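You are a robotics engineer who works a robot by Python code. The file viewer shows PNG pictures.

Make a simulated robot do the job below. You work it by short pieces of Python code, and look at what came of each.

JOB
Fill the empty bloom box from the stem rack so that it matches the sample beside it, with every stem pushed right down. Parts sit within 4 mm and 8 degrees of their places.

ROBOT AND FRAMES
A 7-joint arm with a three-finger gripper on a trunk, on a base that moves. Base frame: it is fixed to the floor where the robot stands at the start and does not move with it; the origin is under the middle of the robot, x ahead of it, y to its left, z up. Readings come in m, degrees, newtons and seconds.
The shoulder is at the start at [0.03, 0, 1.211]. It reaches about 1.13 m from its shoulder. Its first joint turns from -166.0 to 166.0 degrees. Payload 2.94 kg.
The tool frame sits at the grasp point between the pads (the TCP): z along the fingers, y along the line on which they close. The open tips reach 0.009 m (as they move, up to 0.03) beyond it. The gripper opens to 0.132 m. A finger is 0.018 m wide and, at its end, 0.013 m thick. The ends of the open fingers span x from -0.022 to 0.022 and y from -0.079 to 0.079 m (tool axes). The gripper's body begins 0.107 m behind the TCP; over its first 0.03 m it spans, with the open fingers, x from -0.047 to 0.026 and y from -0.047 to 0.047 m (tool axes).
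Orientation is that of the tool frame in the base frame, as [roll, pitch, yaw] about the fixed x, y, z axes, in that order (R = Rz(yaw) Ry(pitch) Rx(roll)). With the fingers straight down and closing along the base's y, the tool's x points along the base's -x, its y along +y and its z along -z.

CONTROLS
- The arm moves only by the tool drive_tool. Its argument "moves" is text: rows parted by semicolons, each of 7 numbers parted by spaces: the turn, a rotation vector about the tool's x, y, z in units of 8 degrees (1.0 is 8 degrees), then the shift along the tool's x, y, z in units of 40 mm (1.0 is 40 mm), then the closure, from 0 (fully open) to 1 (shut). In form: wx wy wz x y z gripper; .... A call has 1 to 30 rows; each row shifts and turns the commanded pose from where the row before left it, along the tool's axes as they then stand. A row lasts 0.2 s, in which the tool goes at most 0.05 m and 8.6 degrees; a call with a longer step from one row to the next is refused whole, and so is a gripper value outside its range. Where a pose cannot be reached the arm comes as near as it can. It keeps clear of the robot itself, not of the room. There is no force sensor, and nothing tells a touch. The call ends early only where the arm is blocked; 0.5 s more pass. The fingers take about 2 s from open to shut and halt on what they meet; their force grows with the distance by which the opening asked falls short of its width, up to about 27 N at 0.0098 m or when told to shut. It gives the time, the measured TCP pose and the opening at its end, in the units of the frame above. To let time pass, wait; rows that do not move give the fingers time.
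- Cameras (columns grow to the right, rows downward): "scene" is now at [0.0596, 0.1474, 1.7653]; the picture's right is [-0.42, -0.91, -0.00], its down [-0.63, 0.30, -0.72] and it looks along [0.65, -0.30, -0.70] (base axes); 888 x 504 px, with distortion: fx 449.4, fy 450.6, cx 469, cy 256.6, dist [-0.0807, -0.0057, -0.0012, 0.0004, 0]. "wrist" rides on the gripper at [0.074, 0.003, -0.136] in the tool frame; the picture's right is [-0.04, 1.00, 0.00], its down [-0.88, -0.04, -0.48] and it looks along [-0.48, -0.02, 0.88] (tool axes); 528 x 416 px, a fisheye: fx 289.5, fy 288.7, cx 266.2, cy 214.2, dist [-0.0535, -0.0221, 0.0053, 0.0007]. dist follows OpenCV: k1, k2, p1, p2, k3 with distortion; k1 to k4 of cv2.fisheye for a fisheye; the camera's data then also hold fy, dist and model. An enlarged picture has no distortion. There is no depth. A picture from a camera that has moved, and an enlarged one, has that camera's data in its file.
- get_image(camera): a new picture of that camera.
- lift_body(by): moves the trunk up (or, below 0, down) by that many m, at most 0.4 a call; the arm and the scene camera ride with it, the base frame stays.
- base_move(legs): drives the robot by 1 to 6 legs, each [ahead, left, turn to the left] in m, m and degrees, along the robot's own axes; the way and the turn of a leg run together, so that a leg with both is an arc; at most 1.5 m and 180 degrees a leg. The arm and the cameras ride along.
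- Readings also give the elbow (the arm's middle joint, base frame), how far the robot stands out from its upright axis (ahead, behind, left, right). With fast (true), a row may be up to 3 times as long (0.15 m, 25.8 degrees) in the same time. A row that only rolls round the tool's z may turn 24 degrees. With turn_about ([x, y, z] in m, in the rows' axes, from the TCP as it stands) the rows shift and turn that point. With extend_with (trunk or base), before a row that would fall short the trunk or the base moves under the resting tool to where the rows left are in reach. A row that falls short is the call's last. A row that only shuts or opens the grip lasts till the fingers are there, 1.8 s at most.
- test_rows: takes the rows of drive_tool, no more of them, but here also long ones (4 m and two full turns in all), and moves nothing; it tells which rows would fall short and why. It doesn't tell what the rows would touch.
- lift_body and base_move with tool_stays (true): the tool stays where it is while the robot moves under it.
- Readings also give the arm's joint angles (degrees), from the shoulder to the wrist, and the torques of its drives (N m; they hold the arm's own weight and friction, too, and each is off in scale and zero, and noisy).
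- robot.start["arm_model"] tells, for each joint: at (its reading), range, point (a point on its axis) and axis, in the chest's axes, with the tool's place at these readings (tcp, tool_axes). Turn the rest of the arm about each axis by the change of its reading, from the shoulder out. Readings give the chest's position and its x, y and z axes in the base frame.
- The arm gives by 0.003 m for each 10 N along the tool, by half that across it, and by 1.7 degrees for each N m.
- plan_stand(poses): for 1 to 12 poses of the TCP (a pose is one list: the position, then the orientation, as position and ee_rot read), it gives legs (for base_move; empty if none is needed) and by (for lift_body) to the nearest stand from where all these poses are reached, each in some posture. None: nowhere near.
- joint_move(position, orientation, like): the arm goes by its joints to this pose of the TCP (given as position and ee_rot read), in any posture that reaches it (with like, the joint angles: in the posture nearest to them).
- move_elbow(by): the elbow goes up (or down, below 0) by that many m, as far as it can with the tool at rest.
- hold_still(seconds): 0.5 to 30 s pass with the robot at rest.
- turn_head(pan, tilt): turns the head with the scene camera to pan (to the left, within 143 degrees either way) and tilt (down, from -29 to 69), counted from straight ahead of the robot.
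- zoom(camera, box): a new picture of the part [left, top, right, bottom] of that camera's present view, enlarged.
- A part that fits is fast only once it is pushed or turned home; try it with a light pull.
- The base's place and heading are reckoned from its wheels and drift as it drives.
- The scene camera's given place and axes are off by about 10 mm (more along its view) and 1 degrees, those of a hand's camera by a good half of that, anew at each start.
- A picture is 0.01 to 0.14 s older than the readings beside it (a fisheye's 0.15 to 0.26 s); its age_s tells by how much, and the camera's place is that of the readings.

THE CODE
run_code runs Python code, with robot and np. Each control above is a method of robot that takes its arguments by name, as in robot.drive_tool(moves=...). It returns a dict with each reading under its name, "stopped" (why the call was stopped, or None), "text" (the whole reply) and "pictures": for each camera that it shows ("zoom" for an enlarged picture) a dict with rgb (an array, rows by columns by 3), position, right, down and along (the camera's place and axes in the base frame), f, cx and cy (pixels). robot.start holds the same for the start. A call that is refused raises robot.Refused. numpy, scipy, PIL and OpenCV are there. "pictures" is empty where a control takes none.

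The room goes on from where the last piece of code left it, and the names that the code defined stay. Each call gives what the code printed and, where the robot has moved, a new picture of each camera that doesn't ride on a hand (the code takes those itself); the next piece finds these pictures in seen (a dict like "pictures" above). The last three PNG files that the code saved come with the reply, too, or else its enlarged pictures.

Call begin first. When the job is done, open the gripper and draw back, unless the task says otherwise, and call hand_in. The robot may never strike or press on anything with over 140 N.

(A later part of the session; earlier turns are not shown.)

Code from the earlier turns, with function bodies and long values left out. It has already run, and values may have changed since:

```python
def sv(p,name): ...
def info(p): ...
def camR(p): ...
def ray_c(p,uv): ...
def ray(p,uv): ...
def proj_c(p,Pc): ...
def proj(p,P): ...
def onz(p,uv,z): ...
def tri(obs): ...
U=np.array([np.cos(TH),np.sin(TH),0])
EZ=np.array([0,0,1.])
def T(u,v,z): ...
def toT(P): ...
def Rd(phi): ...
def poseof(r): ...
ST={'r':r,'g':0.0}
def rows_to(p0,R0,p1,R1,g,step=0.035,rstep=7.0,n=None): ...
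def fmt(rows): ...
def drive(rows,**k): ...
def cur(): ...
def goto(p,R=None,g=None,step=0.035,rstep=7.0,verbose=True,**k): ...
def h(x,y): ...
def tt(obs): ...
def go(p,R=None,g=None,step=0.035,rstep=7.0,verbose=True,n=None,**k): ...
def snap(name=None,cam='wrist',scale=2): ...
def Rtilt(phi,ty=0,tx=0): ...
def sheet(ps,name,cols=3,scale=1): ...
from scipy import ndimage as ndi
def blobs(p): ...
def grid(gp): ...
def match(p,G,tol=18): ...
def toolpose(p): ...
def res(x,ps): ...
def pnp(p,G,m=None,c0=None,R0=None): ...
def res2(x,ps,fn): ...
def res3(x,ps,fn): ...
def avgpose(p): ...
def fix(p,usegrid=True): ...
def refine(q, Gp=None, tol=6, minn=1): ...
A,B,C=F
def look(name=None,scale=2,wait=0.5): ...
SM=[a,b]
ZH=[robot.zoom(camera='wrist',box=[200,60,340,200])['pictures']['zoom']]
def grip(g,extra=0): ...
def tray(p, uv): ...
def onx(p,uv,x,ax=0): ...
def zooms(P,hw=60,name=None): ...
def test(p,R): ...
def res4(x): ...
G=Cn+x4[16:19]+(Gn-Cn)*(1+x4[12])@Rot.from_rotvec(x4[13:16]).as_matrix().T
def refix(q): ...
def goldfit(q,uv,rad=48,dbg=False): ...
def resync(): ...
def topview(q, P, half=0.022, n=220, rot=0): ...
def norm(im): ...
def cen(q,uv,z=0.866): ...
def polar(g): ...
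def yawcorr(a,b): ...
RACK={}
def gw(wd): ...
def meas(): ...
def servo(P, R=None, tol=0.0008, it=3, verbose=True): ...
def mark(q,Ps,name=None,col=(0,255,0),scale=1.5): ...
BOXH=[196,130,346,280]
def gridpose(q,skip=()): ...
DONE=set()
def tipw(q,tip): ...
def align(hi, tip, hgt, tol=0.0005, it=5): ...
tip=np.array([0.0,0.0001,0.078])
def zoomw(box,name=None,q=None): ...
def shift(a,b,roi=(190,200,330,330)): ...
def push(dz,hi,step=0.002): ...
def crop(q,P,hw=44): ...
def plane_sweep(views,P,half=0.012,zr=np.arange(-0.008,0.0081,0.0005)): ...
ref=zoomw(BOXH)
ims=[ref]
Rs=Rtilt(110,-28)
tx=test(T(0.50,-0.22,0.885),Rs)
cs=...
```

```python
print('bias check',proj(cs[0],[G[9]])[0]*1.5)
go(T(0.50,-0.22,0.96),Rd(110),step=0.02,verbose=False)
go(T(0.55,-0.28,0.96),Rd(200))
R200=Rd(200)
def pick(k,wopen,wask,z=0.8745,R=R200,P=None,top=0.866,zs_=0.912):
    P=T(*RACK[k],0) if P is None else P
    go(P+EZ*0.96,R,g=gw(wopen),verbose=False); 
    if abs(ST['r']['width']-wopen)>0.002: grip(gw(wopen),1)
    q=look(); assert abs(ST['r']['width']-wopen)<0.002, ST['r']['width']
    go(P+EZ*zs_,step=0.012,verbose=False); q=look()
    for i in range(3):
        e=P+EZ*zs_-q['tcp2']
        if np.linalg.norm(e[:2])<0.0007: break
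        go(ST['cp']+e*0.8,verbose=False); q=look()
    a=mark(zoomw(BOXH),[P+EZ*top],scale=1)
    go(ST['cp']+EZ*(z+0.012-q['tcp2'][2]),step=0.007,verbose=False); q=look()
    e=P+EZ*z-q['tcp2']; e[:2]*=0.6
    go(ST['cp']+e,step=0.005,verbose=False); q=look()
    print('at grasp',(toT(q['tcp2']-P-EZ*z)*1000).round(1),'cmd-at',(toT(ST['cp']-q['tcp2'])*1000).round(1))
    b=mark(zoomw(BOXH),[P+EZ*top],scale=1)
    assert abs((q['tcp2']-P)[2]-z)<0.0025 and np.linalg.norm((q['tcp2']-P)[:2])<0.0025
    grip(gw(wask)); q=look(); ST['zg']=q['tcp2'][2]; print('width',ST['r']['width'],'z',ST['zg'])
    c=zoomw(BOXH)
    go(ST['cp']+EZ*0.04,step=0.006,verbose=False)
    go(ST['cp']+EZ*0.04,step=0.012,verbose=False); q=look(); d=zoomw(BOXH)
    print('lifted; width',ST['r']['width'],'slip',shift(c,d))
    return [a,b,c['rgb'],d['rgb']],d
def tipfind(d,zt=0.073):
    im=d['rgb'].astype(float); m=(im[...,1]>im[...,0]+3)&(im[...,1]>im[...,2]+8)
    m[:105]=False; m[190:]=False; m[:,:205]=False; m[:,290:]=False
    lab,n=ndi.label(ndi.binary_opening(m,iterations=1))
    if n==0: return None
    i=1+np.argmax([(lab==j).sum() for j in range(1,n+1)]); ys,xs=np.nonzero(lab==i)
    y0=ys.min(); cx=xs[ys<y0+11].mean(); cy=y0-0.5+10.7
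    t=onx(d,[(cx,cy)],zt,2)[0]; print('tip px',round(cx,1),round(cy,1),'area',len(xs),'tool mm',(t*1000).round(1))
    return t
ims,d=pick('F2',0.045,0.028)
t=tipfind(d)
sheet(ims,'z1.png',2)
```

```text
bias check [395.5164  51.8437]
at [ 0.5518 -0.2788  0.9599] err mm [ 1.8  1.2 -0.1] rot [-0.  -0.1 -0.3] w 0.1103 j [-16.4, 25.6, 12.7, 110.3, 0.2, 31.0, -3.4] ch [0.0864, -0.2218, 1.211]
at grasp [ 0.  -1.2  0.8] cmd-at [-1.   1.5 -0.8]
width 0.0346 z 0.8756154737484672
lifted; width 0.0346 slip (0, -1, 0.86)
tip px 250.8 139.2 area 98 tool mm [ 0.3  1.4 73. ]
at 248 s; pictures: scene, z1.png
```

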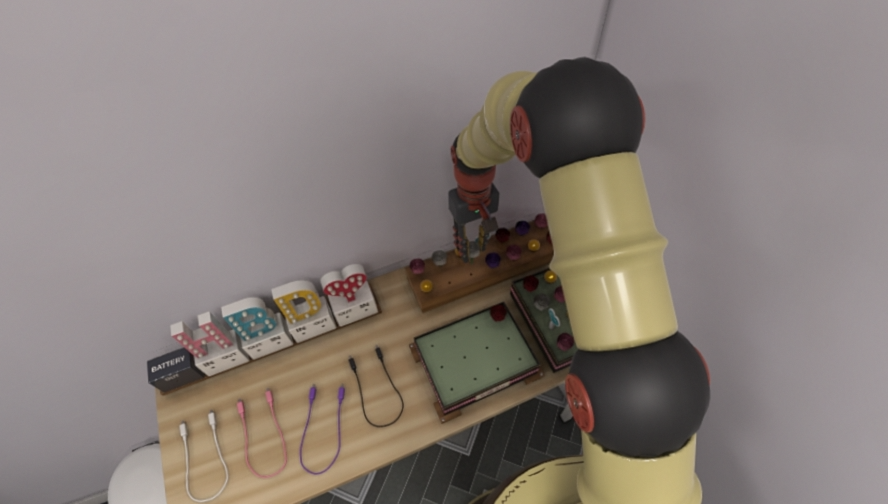

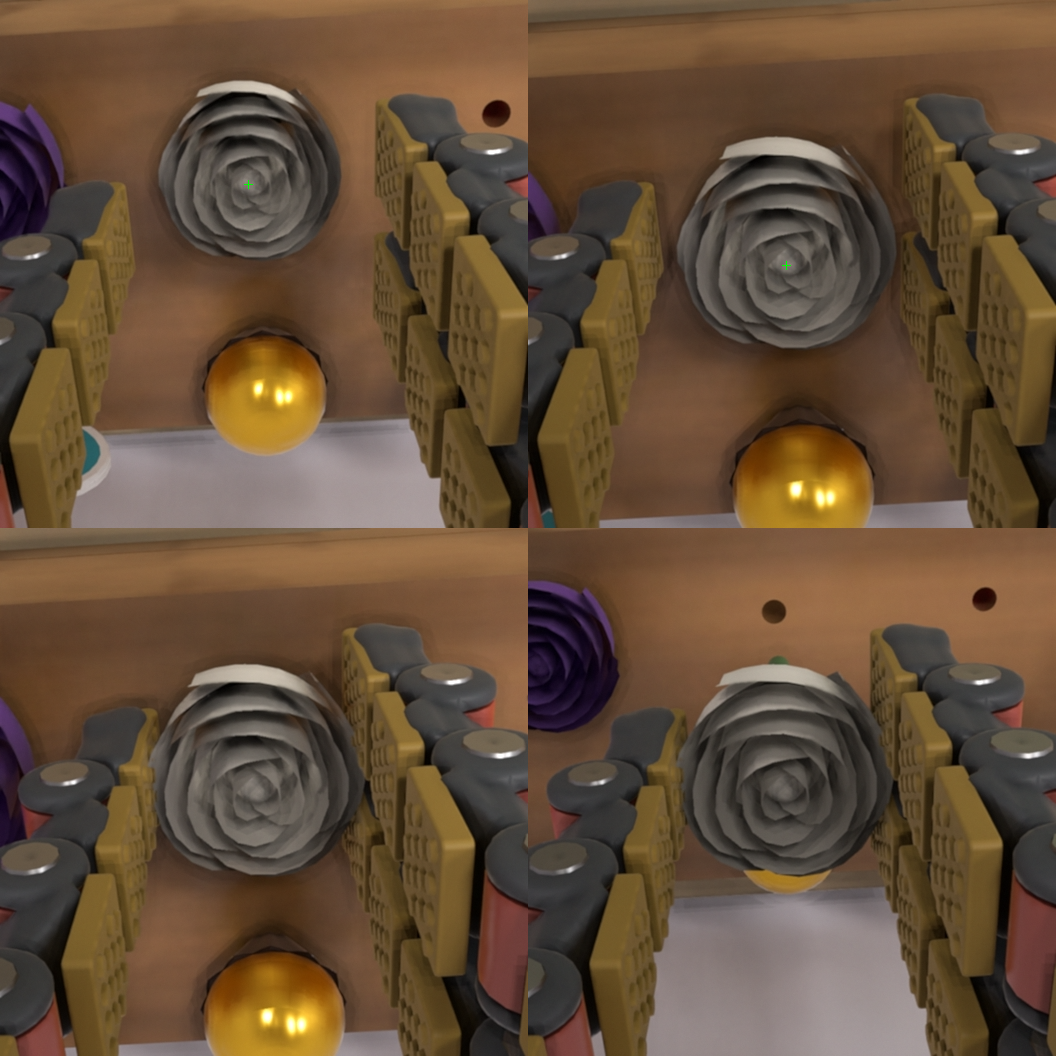

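```python
def holez(zq,P):
    c=proj(zq,[P])[0]; g=zq['rgb'][...,1].astype(float); x0,y0=int(c[0])-28,int(c[1])-28
    if x0<0 or y0<0: return None
    w_=g[y0:y0+57,x0:x0+57]; bg=np.percentile(w_,75); lab,n=ndi.label(w_<0.62*bg)
    best=None
    for i in range(1,n+1):
        ys,xs=np.nonzero(ndi.binary_fill_holes(lab==i))
        if 200<len(xs)<800 and np.ptp(xs)<34 and np.ptp(ys)<34 and xs.min()>0 and ys.min()>0 and xs.max()<56 and ys.max()<56:
            uv=np.array([xs.mean()+x0,ys.mean()+y0])
            if best is None or np.linalg.norm(uv-c)<np.linalg.norm(best-c): best=uv
    return best
def hover(hi,t,R=R200):
    global tip
    tip=np.array([t[0],t[1],t[2]+0.005])
    P=G[hi]-R@tip
    go(np.r_[P[:2],0.956],R,verbose=False)
    go(np.r_[P[:2],P[2]+0.018],step=0.01,verbose=False)
    for i in range(6):
        q=gridpose(look(),skip=(hi,)); zq=zoomw(BOXH,q=q); uv=holez(zq,G[hi])
        H=G[hi] if uv is None else onz(zq,[uv],G[hi][2])[0]
        e=H+EZ*0.016-tipw(q,tip)
        print('  hover err',(toT(e)*1000).round(1),'holes',q.get('nh'),'seen-model',None if uv is None else (toT(H-G[hi])*1000).round(1)[:2])
        if np.linalg.norm(e[:2])<0.0006 and abs(e[2])<0.003: break
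        go(ST['cp']+e*0.8,verbose=False)
    a=mark(zq,[G[hi]],scale=1)
    go(ST['cp']+EZ*(e[2]-0.012),step=0.004,verbose=False)
    for i in range(3):
        q=gridpose(look(),skip=(hi,)); e=G[hi]+EZ*0.004-tipw(q,tip)
        print('  low err',(toT(e)*1000).round(1),'holes',q.get('nh'))
        if np.linalg.norm(e[:2])<(0.0007 if q.get('nh',0)>=2 else 0.0013) or i==2: break
        go(ST['cp']+np.r_[e[:2]*0.7,0],verbose=False)
    b=zoomw(BOXH,q=q)
    return q,[a,mark(b,[G[hi]],scale=1)],b
def insert(hi,q,b,roi=None):
    global ref
    ref=b; ims=[]
    zseat=ST['zg']+0.0013
    base=(ST['cp']-q['tcp2'])[2]
    for target in (G[hi][2]+tip[2]-0.006,G[hi][2]+tip[2]-0.014,zseat+0.008,zseat+0.001):
        q,zq=push(q['tcp2'][2]-target,hi,step=0.0025); sl=shift(ref,zq); ims.append(zq['rgb'])
        if abs(sl[0])>5 or abs(sl[1])>5 or (ST['cp']-q['tcp2'])[2]-base<-0.0028:
            print('RESISTANCE'); return False,ims
    for i in range(4):
        q,zq=push(0.0025 if i==0 else 0.0015,hi)
        give=base-(ST['cp']-q['tcp2'])[2]
        if give>0.003: break
    print('seated at',round((q['tcp2'][2]-zseat)*1000,1),'mm from expected; give',round(give*1000,1))
    ST['give']=give
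    return abs(q['tcp2'][2]-zseat)<0.0025 and give>0.002,[ims[0],zq['rgb']]
def release(hi,wopen,up=0.956):
    go(ST['cp']+EZ*max(ST['give']-0.001,0),verbose=False)
    grip(gw(wopen)); q=look(); print('open',ST['r']['width']); a=zoomw(BOXH)
    go(ST['cp']+EZ*0.03,step=0.006,verbose=False)
    go(np.r_[ST['cp'][:2],up],step=0.02,verbose=False)
    DONE.add(hi); q=gridpose(look()); b=zoomw([166,60,366,260],q=q)
    return [a['rgb'],mark(b,[G[hi]+EZ*0.037],scale=1)]
t=tipfind(d,0.073+ST['zg']-0.8742)
q,im1,b=hover(9,t)
ok,im2=insert(9,q,b)
im3=release(9,0.041) if ok else []
sheet(im1+im2+im3,'z1.png',3)
```

```text
tip px 250.8 139.2 area 98 tool mm [-0.2  1.4 74.4]
  hover err [-1.5  0.7 -0.1] holes 10 seen-model [0.1 0.1]
  hover err [-0.5  0.1 -0.9] holes 10 seen-model [0.2 0.1]
  low err [-0.5 -0.1 -0.9] holes 10
  tcp z 0.9055 tip-hole [ 0.6  0.  -5.4] cmd-at [-1.7  0.4 -0.5] slip px (0, 0, 0.99) w 0.0346 tq [-20.53, -14.9, -4.79]
  tcp z 0.8966 tip-hole [  0.7  -0.2 -14.3] cmd-at [-2.   0.7 -0.3] slip px (0, 0, 0.98) w 0.0346 tq [-21.06, -13.46, -5.44]
  tcp z 0.8846 tip-hole [  0.6  -0.2 -26.3] cmd-at [-1.7  0.6  0. ] slip px (0, 0, 0.97) w 0.0346 tq [-20.99, -13.85, -4.39]
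  tcp z 0.8781 tip-hole [  0.7  -0.3 -32.8] cmd-at [-1.9  0.8 -0.1] slip px (0, 0, 0.94) w 0.0346 tq [-21.06, -15.2, -4.3]
  tcp z 0.8772 tip-hole [  0.7  -0.3 -33.7] cmd-at [-1.9  0.7 -1.7] slip px (0, 0, 0.94) w 0.0346 tq [-19.8, -13.68, -4.52]
  tcp z 0.8771 tip-hole [  0.7  -0.3 -33.7] cmd-at [-2.   0.7 -3.2] slip px (0, 0, 0.94) w 0.0346 tq [-18.63, -13.61, -3.46]
seated at 0.2 mm from expected; give 3.3
open 0.0403
at 269 s; pictures: scene, z1.png
```

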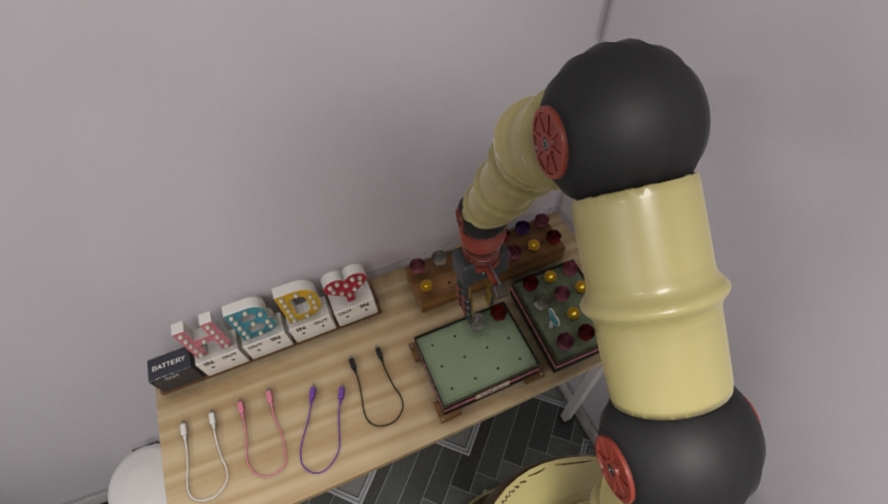

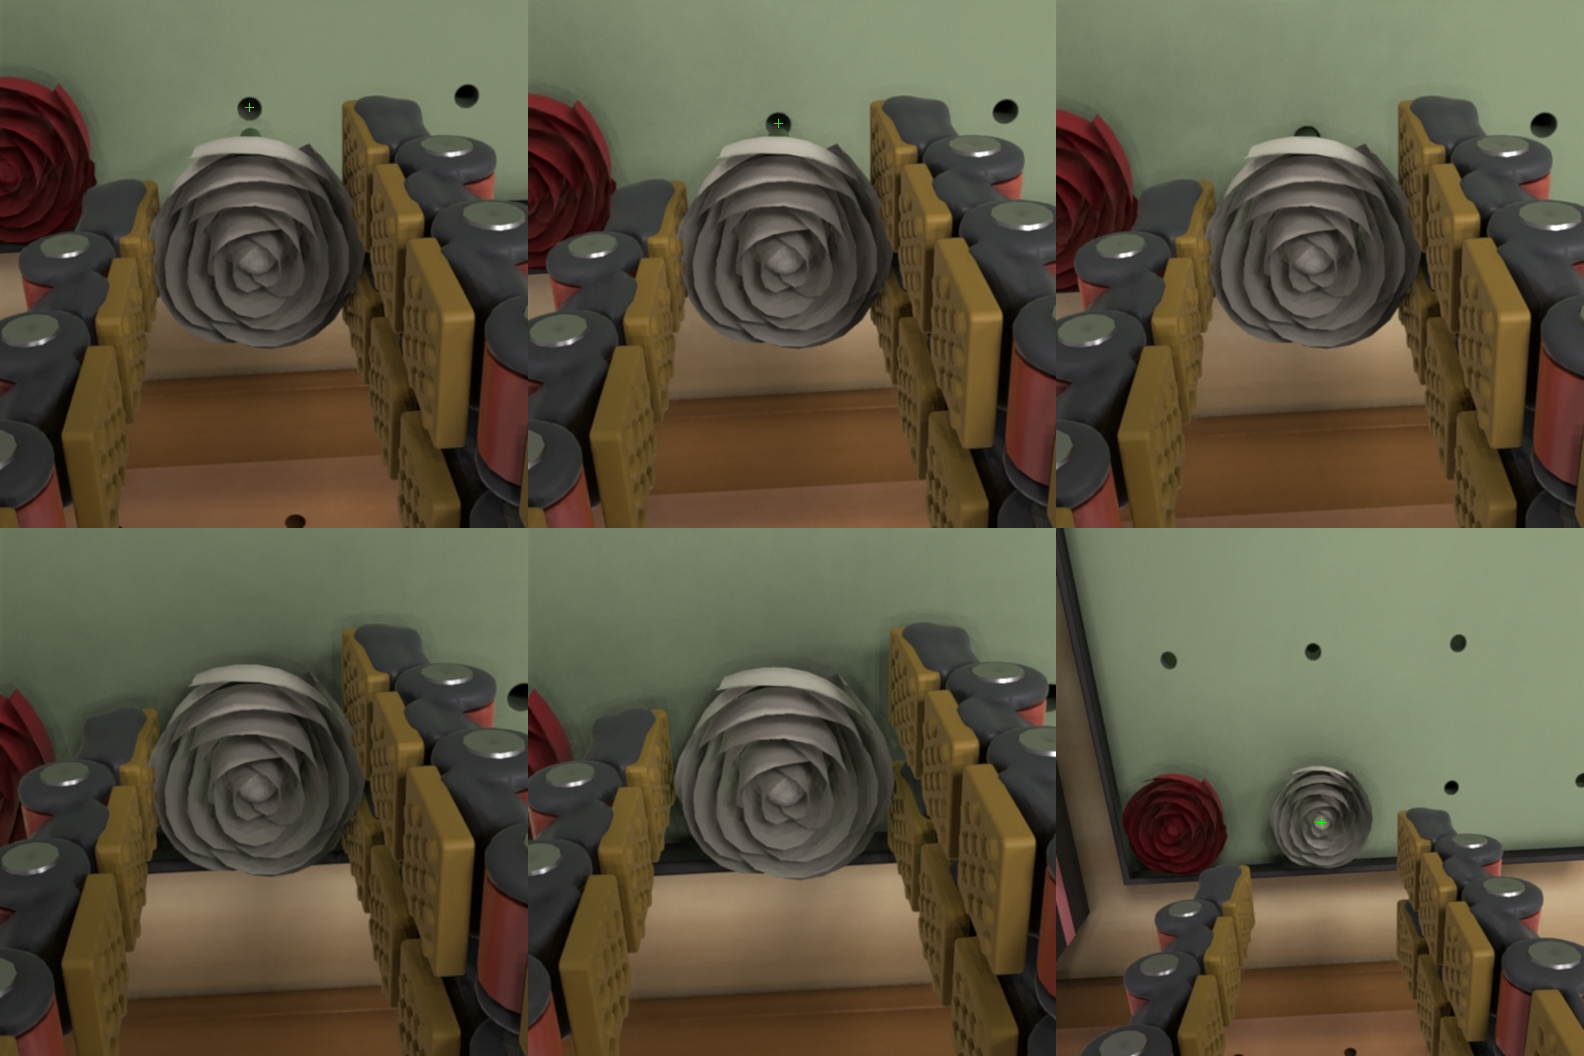

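```python
def vline(obs):
    M=[];y=[]
    for q_,uv in obs:
        d_=toT(ray(q_,uv)[0])[:2]; n_=np.array([-d_[1],d_[0]])/np.linalg.norm(d_); M.append(n_); y.append(n_@toT(q_['position'])[:2])
    return np.linalg.lstsq(np.array(M),np.array(y),rcond=None)[0]
print('room corner',vline([(A,h(305,735)),(B,h(421,735)),(C,h(112,735))]))
ims,d=pick('F4',0.044,0.028)
t=tipfind(d,0.073+ST['zg']-0.8742)
sheet(ims,'z0.png',4)
assert t is not None and np.linalg.norm(t[:2])<0.003
q,im1,b=hover(11,t)
ok,im2=insert(11,q,b)
im3=release(11,0.041) if ok else []
sheet(im1+im2+im3,'z1.png',3)
```

```text
room corner [ 0.7926 -0.6962]
at grasp [0.8 0.  0.4] cmd-at [-1.3  0.7  0.5]
width 0.0346 z 0.8750488461837864
lifted; width 0.0346 slip (0, -1, 0.95)
tip px 250.0 136.2 area 34 tool mm [ 0.8  1.2 73.8]
  hover err [-1.7 -0.6 -1.9] holes 9 seen-model [0.2 0.2]
  hover err [-1.1  0.5 -0.7] holes 9 seen-model [0.2 0.1]
  hover err [0.3 0.9 0. ] holes 9 seen-model [0.2 0.1]
  hover err [-0.1 -0.2 -0.5] holes 9 seen-model [0.2 0.1]
  low err [-0.7 -0.6 -0.4] holes 9
  low err [-0.4  0.3 -0.8] holes 9
  tcp z 0.9029 tip-hole [-0.1 -0.1 -7.3] cmd-at [-2.4  0.1  0. ] slip px (0, 0, 0.96) w 0.0346 tq [-19.32, -15.53, -4.64]
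  tcp z 0.8964 tip-hole [ -0.4  -0.1 -13.8] cmd-at [-2.   0.1 -0.2] slip px (0, 0, 0.95) w 0.0346 tq [-20.43, -14.62, -3.73]
  tcp z 0.8846 tip-hole [  0.5   0.8 -25.7] cmd-at [-3.  -0.7 -0.4] slip px (0, 0, 0.97) w 0.0346 tq [-20.39, -14.81, -3.46]
  tcp z 0.8773 tip-hole [ -0.1  -0.1 -32.9] cmd-at [-2.4  0.1 -0.4] slip px (0, 0, 0.9) w 0.0346 tq [-20.67, -14.06, -3.67]
  tcp z 0.8774 tip-hole [ -0.    0.2 -32.8] cmd-at [-2.6 -0.3 -3. ] slip px (0, 0, 0.9) w 0.0346 tq [-19.0, -13.28, -4.02]
  tcp z 0.8773 tip-hole [  0.2   0.3 -33. ] cmd-at [-2.8 -0.3 -4.3] slip px (0, 1, 0.89) w 0.0346 tq [-17.05, -11.88, -3.43]
seated at 0.9 mm from expected; give 3.0
open 0.0408
at 307 s; pictures: scene, z1.png
```

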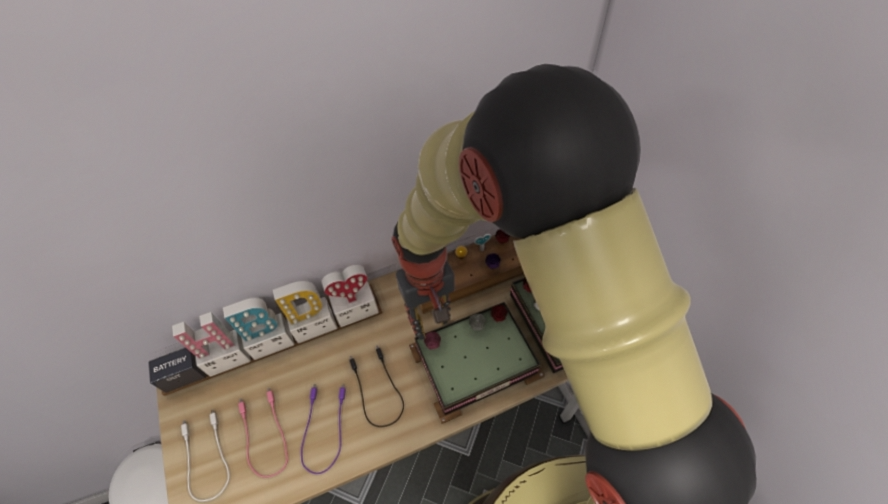

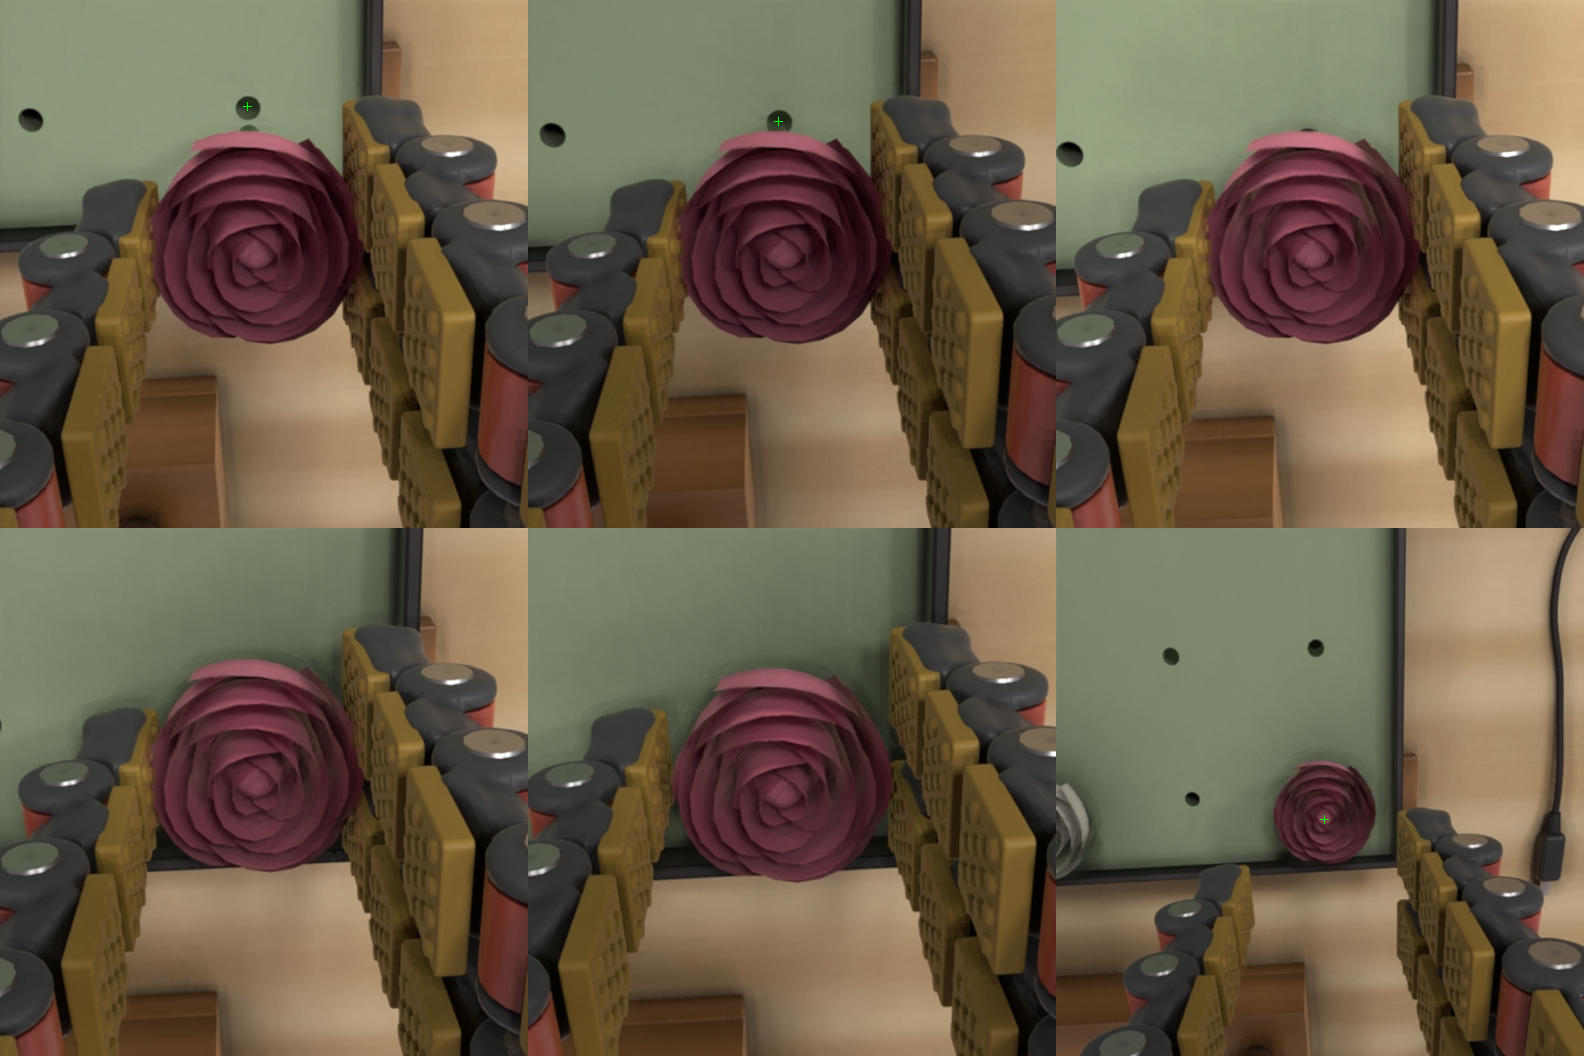

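```python
for ph in (180,270):
    r=go(np.array([0.66,-0.226,0.97]),Rd(ph),g=gw(0.03),verbose=False); r=robot.hold_still(seconds=0.5); ST['r']=r
    print(ph,r['stands out'][0]+r['robot x, y, heading'][0]-r['position'][0],r['joint angles'])
R290=Rd(290)
go(T(0.69,-0.412,0.96),R290)
go(T(*RACK['B3'],0.94),R290,step=0.012)
q=servo(T(*RACK['B3'],0.93),R290)
zh=zoomw([196,100,346,250]); mark(zh,[T(*RACK['B3'],0.878),T(*RACK['B3'],0.852),T(*RACK['B3'],0.83)],'z1.png')
zs=zooms(T(*RACK['B3'],0.95),90,'z2.png')
```

```text
180 0.051100000000000034 [0.5, 23.3, 20.4, 101.1, 0.1, 34.8, 0.1]
270 0.05049999999999999 [0.6, 22.3, 21.6, 101.0, 0.2, 34.5, -90.2]
at [ 0.6889 -0.4122  0.9612] err mm [-1.1 -0.2  1.2] rot [-0.1 -0.5 -0.3] w 0.0296 j [-5.7, 38.7, 15.4, 79.4, 0.2, 45.8, -103.9] ch [0.0887, -0.2225, 1.2163]
at [ 0.7181 -0.4133  0.9393] err mm [ 0.9 -1.1 -0.7] rot [-0.1 -0.5 -0.3] w 0.0296 j [-6.3, 43.9, 14.4, 73.9, 0.2, 47.0, -103.3] ch [0.0888, -0.2225, 1.2163]
servo 1 at [ 0.7177 -0.4119  0.929 ] cmd-at [-1.2  1.7 -0.2] tilt [-0.08 -0.38 -0.31]
at 319 s; pictures: scene, z1.png, z2.png
```

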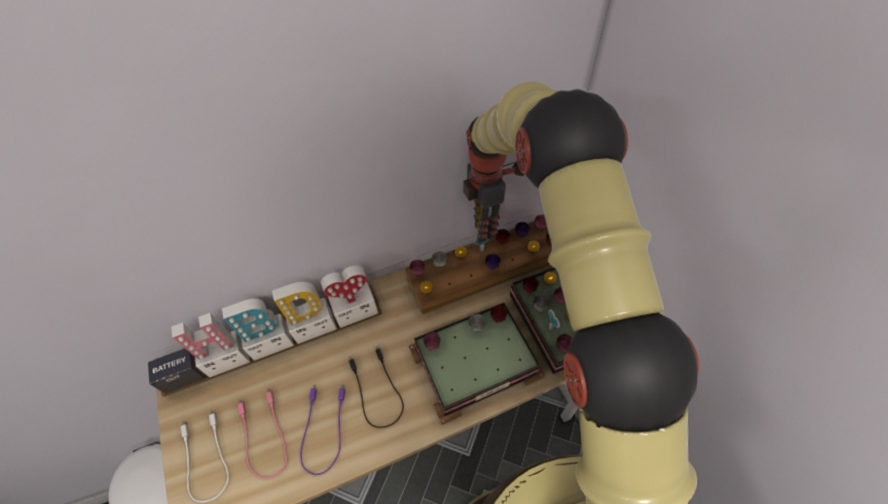

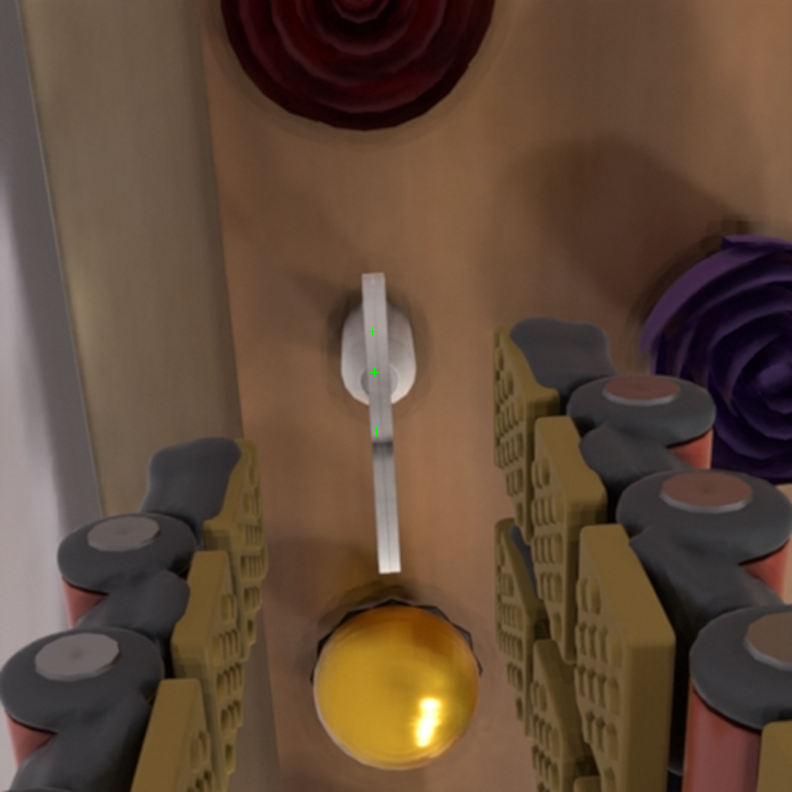

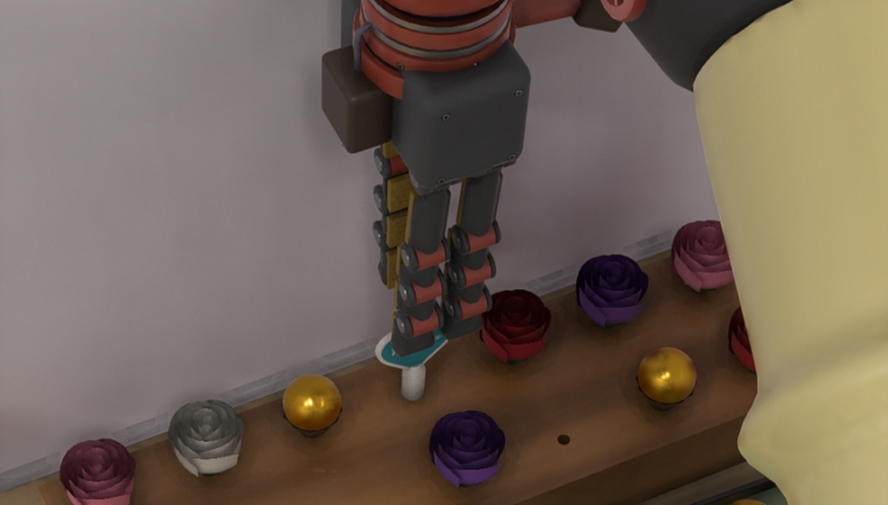

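```python
E=toT(onz(zh,[(373/1.5,273/1.5),(389/1.5,573/1.5)],0.873)); print(E,E.mean(0),'yaw vs v',np.degrees(np.arctan2(-(E[1]-E[0])[0],(E[1]-E[0])[1])))
print('collar top',toT(onz(zh,[(379/1.5,372/1.5)],0.851)))
# sample heart vs. sample's rim
zsmp=ZH[0]; zsmp=dict(zsmp); zsmp['tcp'],zsmp['Rt']=SM[-1]['tcp'],SM[-1]['Rt']; zsmp=fix(zsmp)
E2=toT(onz(zsmp,[(223,86),(230,303)],0.873)); E3=toT(onz(zsmp,[(353,5),(341,522)],0.839))
ang=lambda E:np.degrees(np.arctan2((E[1]-E[0])[1],(E[1]-E[0])[0]))
print('sample heart',ang(E2),'sample rim',ang(E3),E2)
Ph=T(0.7168,-0.4120,0)
go(ST['cp']+Ph+EZ*0.90-q['tcp2'],step=0.007,verbose=False); q=look()
go(ST['cp']+(Ph+EZ*0.8875-q['tcp2'])*[0.7,0.7,1],step=0.005,verbose=False); q=look(); print(toT(q['tcp2']))
a=zoomw(BOXH); zs=zooms(T(*RACK['B3'],0.87),60,'z2.png')
mark(a,[Ph+EZ*0.878,Ph+EZ*0.83],'z1.png')
```

```text
[[ 0.7164 -0.4336  0.873 ]
 [ 0.7166 -0.3867  0.873 ]] [ 0.7165 -0.4102  0.873 ] yaw vs v -0.24671202052680802
collar top [[ 0.7164 -0.4118  0.851 ]]
sample heart -1.7708073920087397 sample rim -1.507764322386452 [[ 0.4301 -0.4593  0.873 ]
 [ 0.4758 -0.4607  0.873 ]]
[ 0.7156 -0.4122  0.888 ]
at 322 s; pictures: scene, z2.png, z1.png
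```

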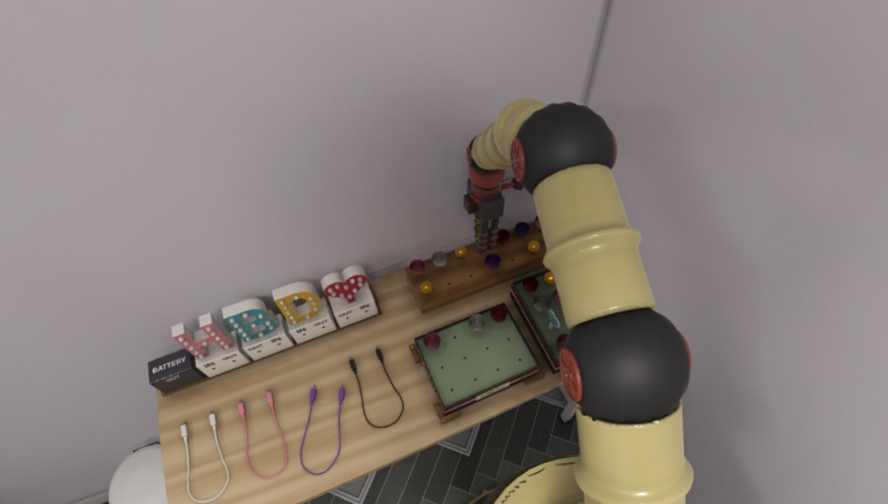

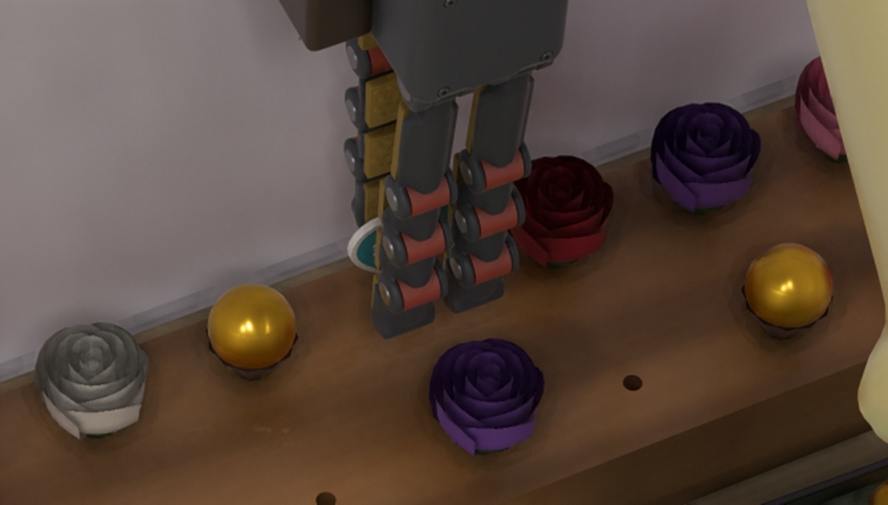

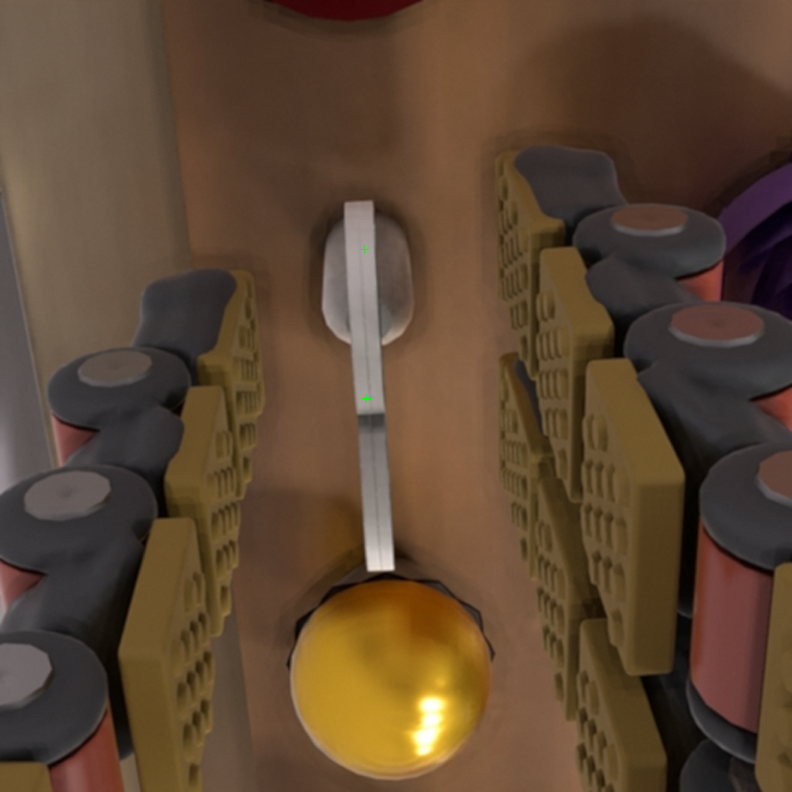

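```python
go(ST['cp']+U*0.001,verbose=False); q=look(); print(toT(q['tcp2']))
print(grip(gw(0.012))); print(grip(1.0)); q=look(); ST['zg']=q['tcp2'][2]; print(toT(q['tcp2']),ST['r']['width']); qg=q
c=zoomw(BOXH)
go(ST['cp']+EZ*0.04,step=0.006,verbose=False)
go(ST['cp']+EZ*0.04,step=0.012,verbose=False); q=look(); d=zoomw(BOXH)
print('lifted; width',ST['r']['width'],'slip',shift(c,d))
sheet([c,d],'z1.png',2,1.5)
zs=zooms(T(*RACK['B3'],0.89),60,'z2.png')
```

```text
[ 0.7173 -0.4114  0.8883]
0.0116
0.0027
[ 0.7174 -0.4109  0.8869] 0.0027
lifted; width 0.0027 slip (0, 0, 0.96)
at 329 s; pictures: scene, z1.png, z2.png
```

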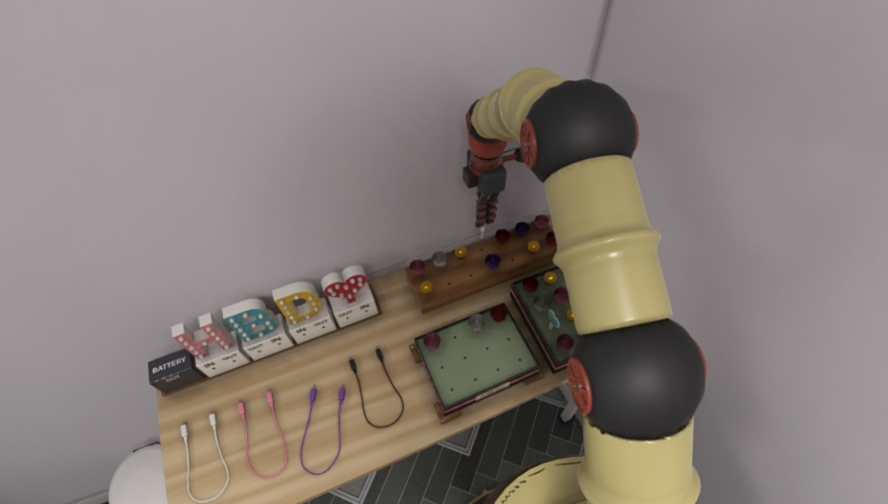

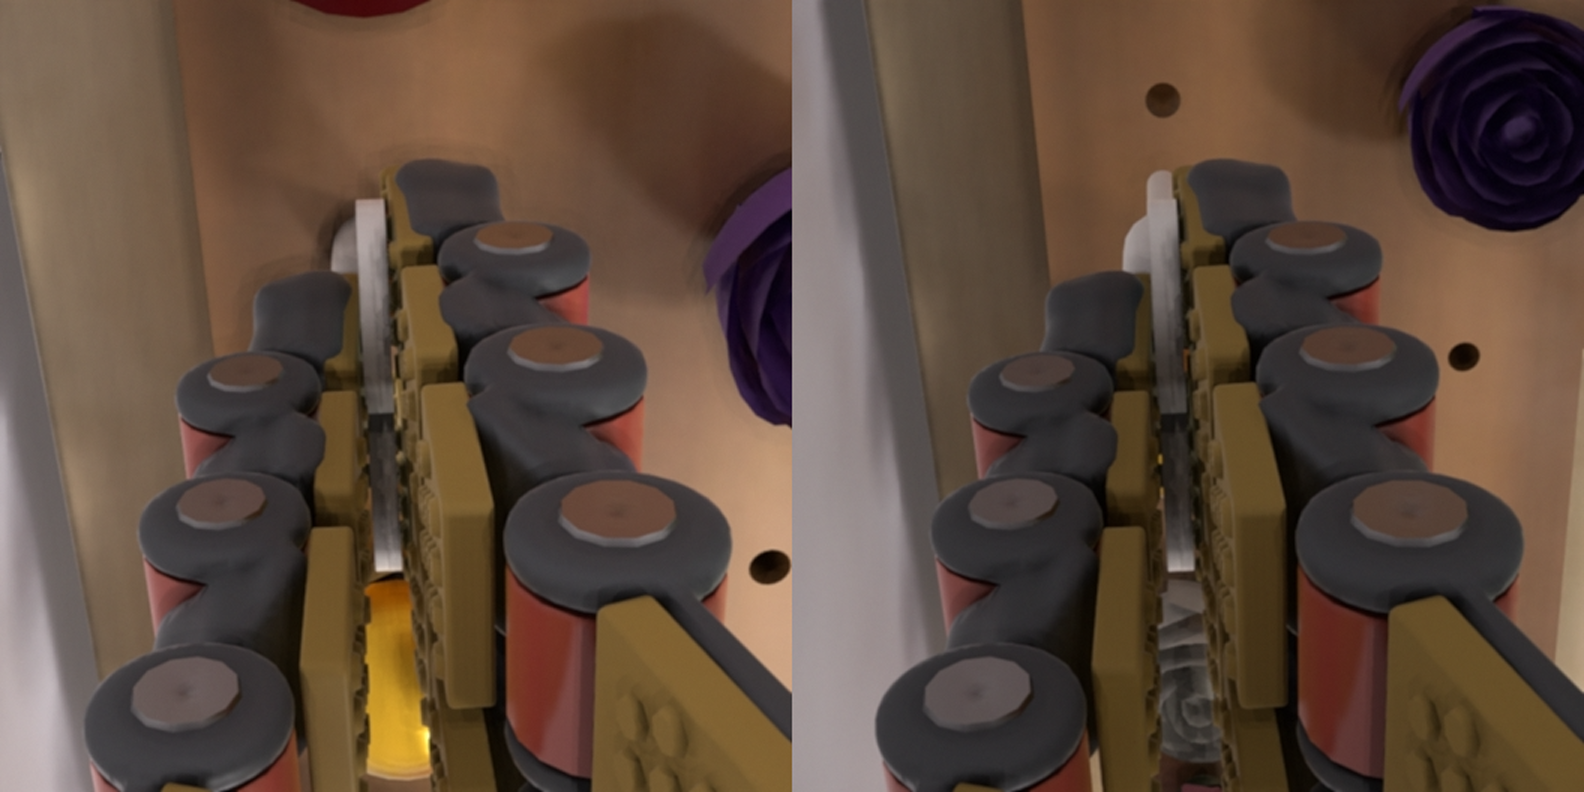

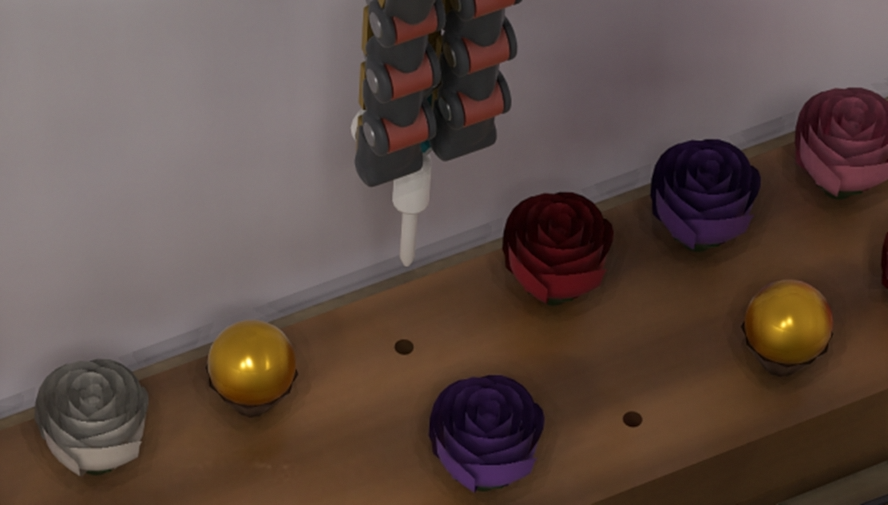

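```python
ZT=0.99
def hover(hi,t,R=R200):
    global tip
    tip=np.array([t[0],t[1],t[2]+0.005])
    P=G[hi]-R@tip
    go(np.r_[ST['cp'][:2],ZT],step=0.02,verbose=False)
    go(np.r_[P[:2],ZT],R,verbose=False)
    go(np.r_[P[:2],P[2]+0.04],step=0.015,verbose=False)
    q=gridpose(look(),skip=(hi,)); e=G[hi]+EZ*0.017-tipw(q,tip)
    go(ST['cp']+e,step=0.008,verbose=False)
    for i in range(6):
        q=gridpose(look(),skip=(hi,)); zq=zoomw(BOXH,q=q); uv=holez(zq,G[hi])
        H=G[hi] if uv is None else onz(zq,[uv],G[hi][2])[0]
        e=H+EZ*0.016-tipw(q,tip)
        print('  hover err',(toT(e)*1000).round(1),'holes',q.get('nh'),'seen-model',None if uv is None else (toT(H-G[hi])*1000).round(1)[:2])
        if np.linalg.norm(e[:2])<0.0006 and abs(e[2])<0.003: break
        go(ST['cp']+e*0.8,verbose=False)
    a=mark(zq,[G[hi]],scale=1)
    go(ST['cp']+EZ*(e[2]-0.012),step=0.004,verbose=False)
    for i in range(3):
        q=gridpose(look(),skip=(hi,)); e=G[hi]+EZ*0.004-tipw(q,tip)
        print('  low err',(toT(e)*1000).round(1),'holes',q.get('nh'))
        if np.linalg.norm(e[:2])<(0.0007 if q.get('nh',0)>=2 else 0.0013) or i==2: break
        go(ST['cp']+np.r_[e[:2]*0.7,0],verbose=False)
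    b=zoomw(BOXH,q=q)
    return q,[a,mark(b,[G[hi]],scale=1)],b
ST['zg']=0.8875
t=onx(d,[(246.3,123.0)],0.0863,2)[0]; print(t*1000)
print('rack hole',toT(onz(d,[((1162.5-792)/1.5-0.17,100/1.5-0.17)],0.830)),'grasp',toT(qg['tcp2']))
Rh=Rd(290.3)
q,im1,b=hover(10,t,Rh)
sheet(im1,'z1.png',2,1.5)
zs=zooms(G[10]+EZ*0.02,50,'z2.png')
print('yaw',np.degrees(np.arctan2(*toT(q['Rt2'][:,0])[[1,0]])))
```

```text
[-0.1458  0.5443 86.3   ]
rack hole [[ 0.7157 -0.4113  0.83  ]] grasp [ 0.7174 -0.4109  0.8869]
  hover err [ 0.6 -0.7 -0.6] holes 8 seen-model [-0.1  0.2]
  hover err [-0.4 -0.3  0.1] holes 8 seen-model [-0.1  0.2]
  low err [-0.1 -0.7 -0. ] holes 8
  low err [-0.2 -0.7  0. ] holes 8
  low err [ 0.2  0.2 -0.5] holes 8
yaw -89.60563767130888
at 339 s; pictures: scene, z1.png, z2.png
```

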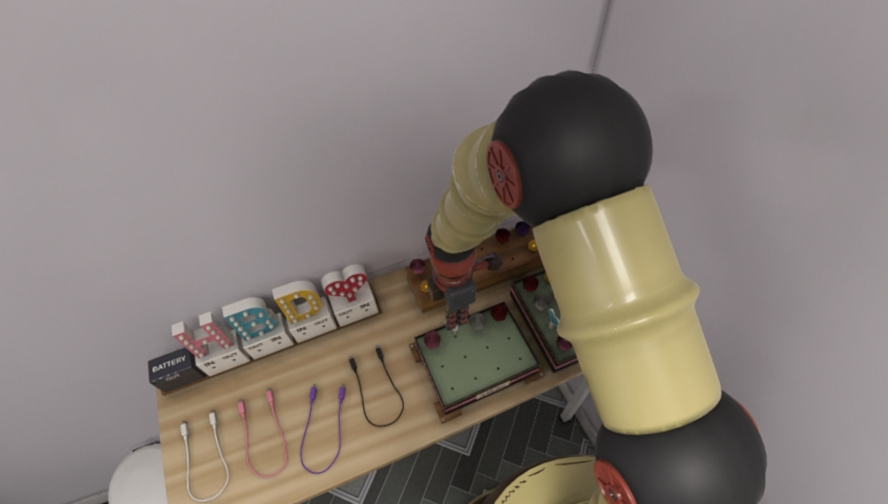

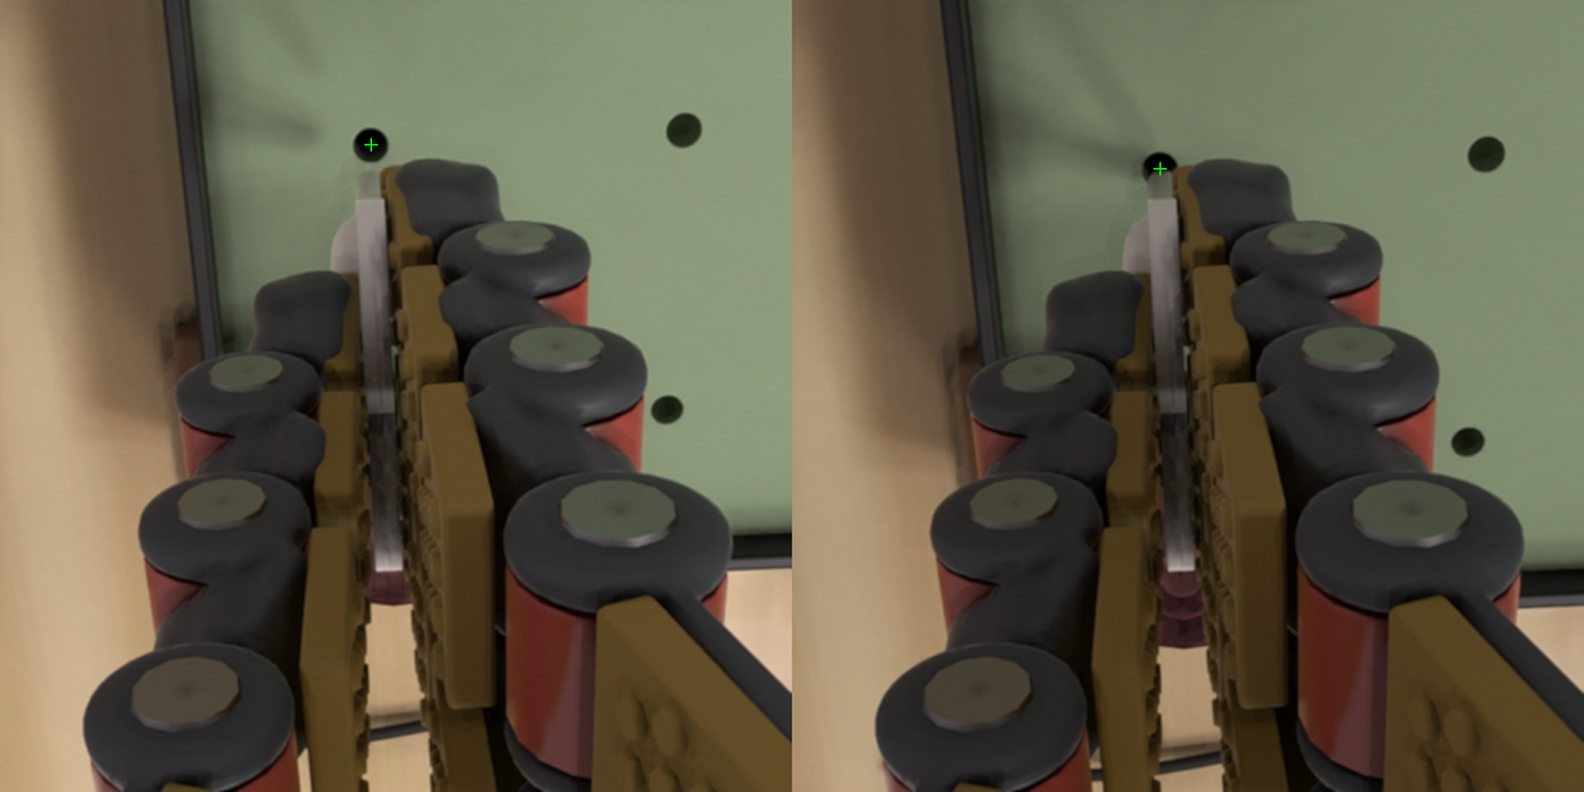

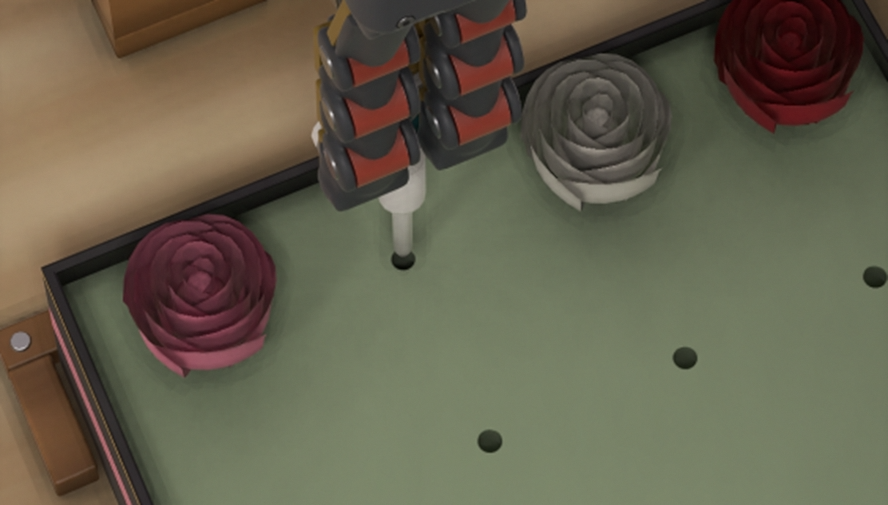

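```python
ok,im2=insert(10,q,b)
im3=release(10,0.022,up=0.96) if ok else []
sheet(im2+im3,'z1.png',2)
zs=zooms(G[10]+EZ*0.02,50,'z2.png')
```

```text
tcp z 0.9164 tip-hole [-0.1 -0.2 -6.4] cmd-at [-1.7 -1.3  0.1] slip px (0, 0, 1.0) w 0.0027 tq [-19.98, -14.8, -4.74]
  tcp z 0.9090 tip-hole [  0.6  -0.8 -13.7] cmd-at [-2.5 -0.7 -0.2] slip px (0, 0, 1.0) w 0.0027 tq [-19.91, -14.48, -4.67]
  tcp z 0.8969 tip-hole [  0.2  -0.7 -25.8] cmd-at [-2.1 -0.7 -0.3] slip px (0, 0, 0.99) w 0.0027 tq [-20.16, -15.2, -4.46]
  tcp z 0.8894 tip-hole [ -0.3  -0.6 -33.3] cmd-at [-1.6 -0.9  0.1] slip px (0, 0, 0.99) w 0.0027 tq [-19.55, -15.01, -5.14]
  tcp z 0.8889 tip-hole [ -0.2  -0.6 -33.8] cmd-at [-1.6 -0.9 -1.9] slip px (0, 0, 0.99) w 0.0027 tq [-19.21, -14.36, -4.51]
  tcp z 0.8889 tip-hole [ -0.2  -0.6 -33.8] cmd-at [-1.7 -0.9 -3.4] slip px (0, 0, 0.99) w 0.0027 tq [-17.9, -12.94, -3.76]
seated at 0.1 mm from expected; give 3.1
open 0.022
at 353 s; pictures: scene, z1.png, z2.png
```

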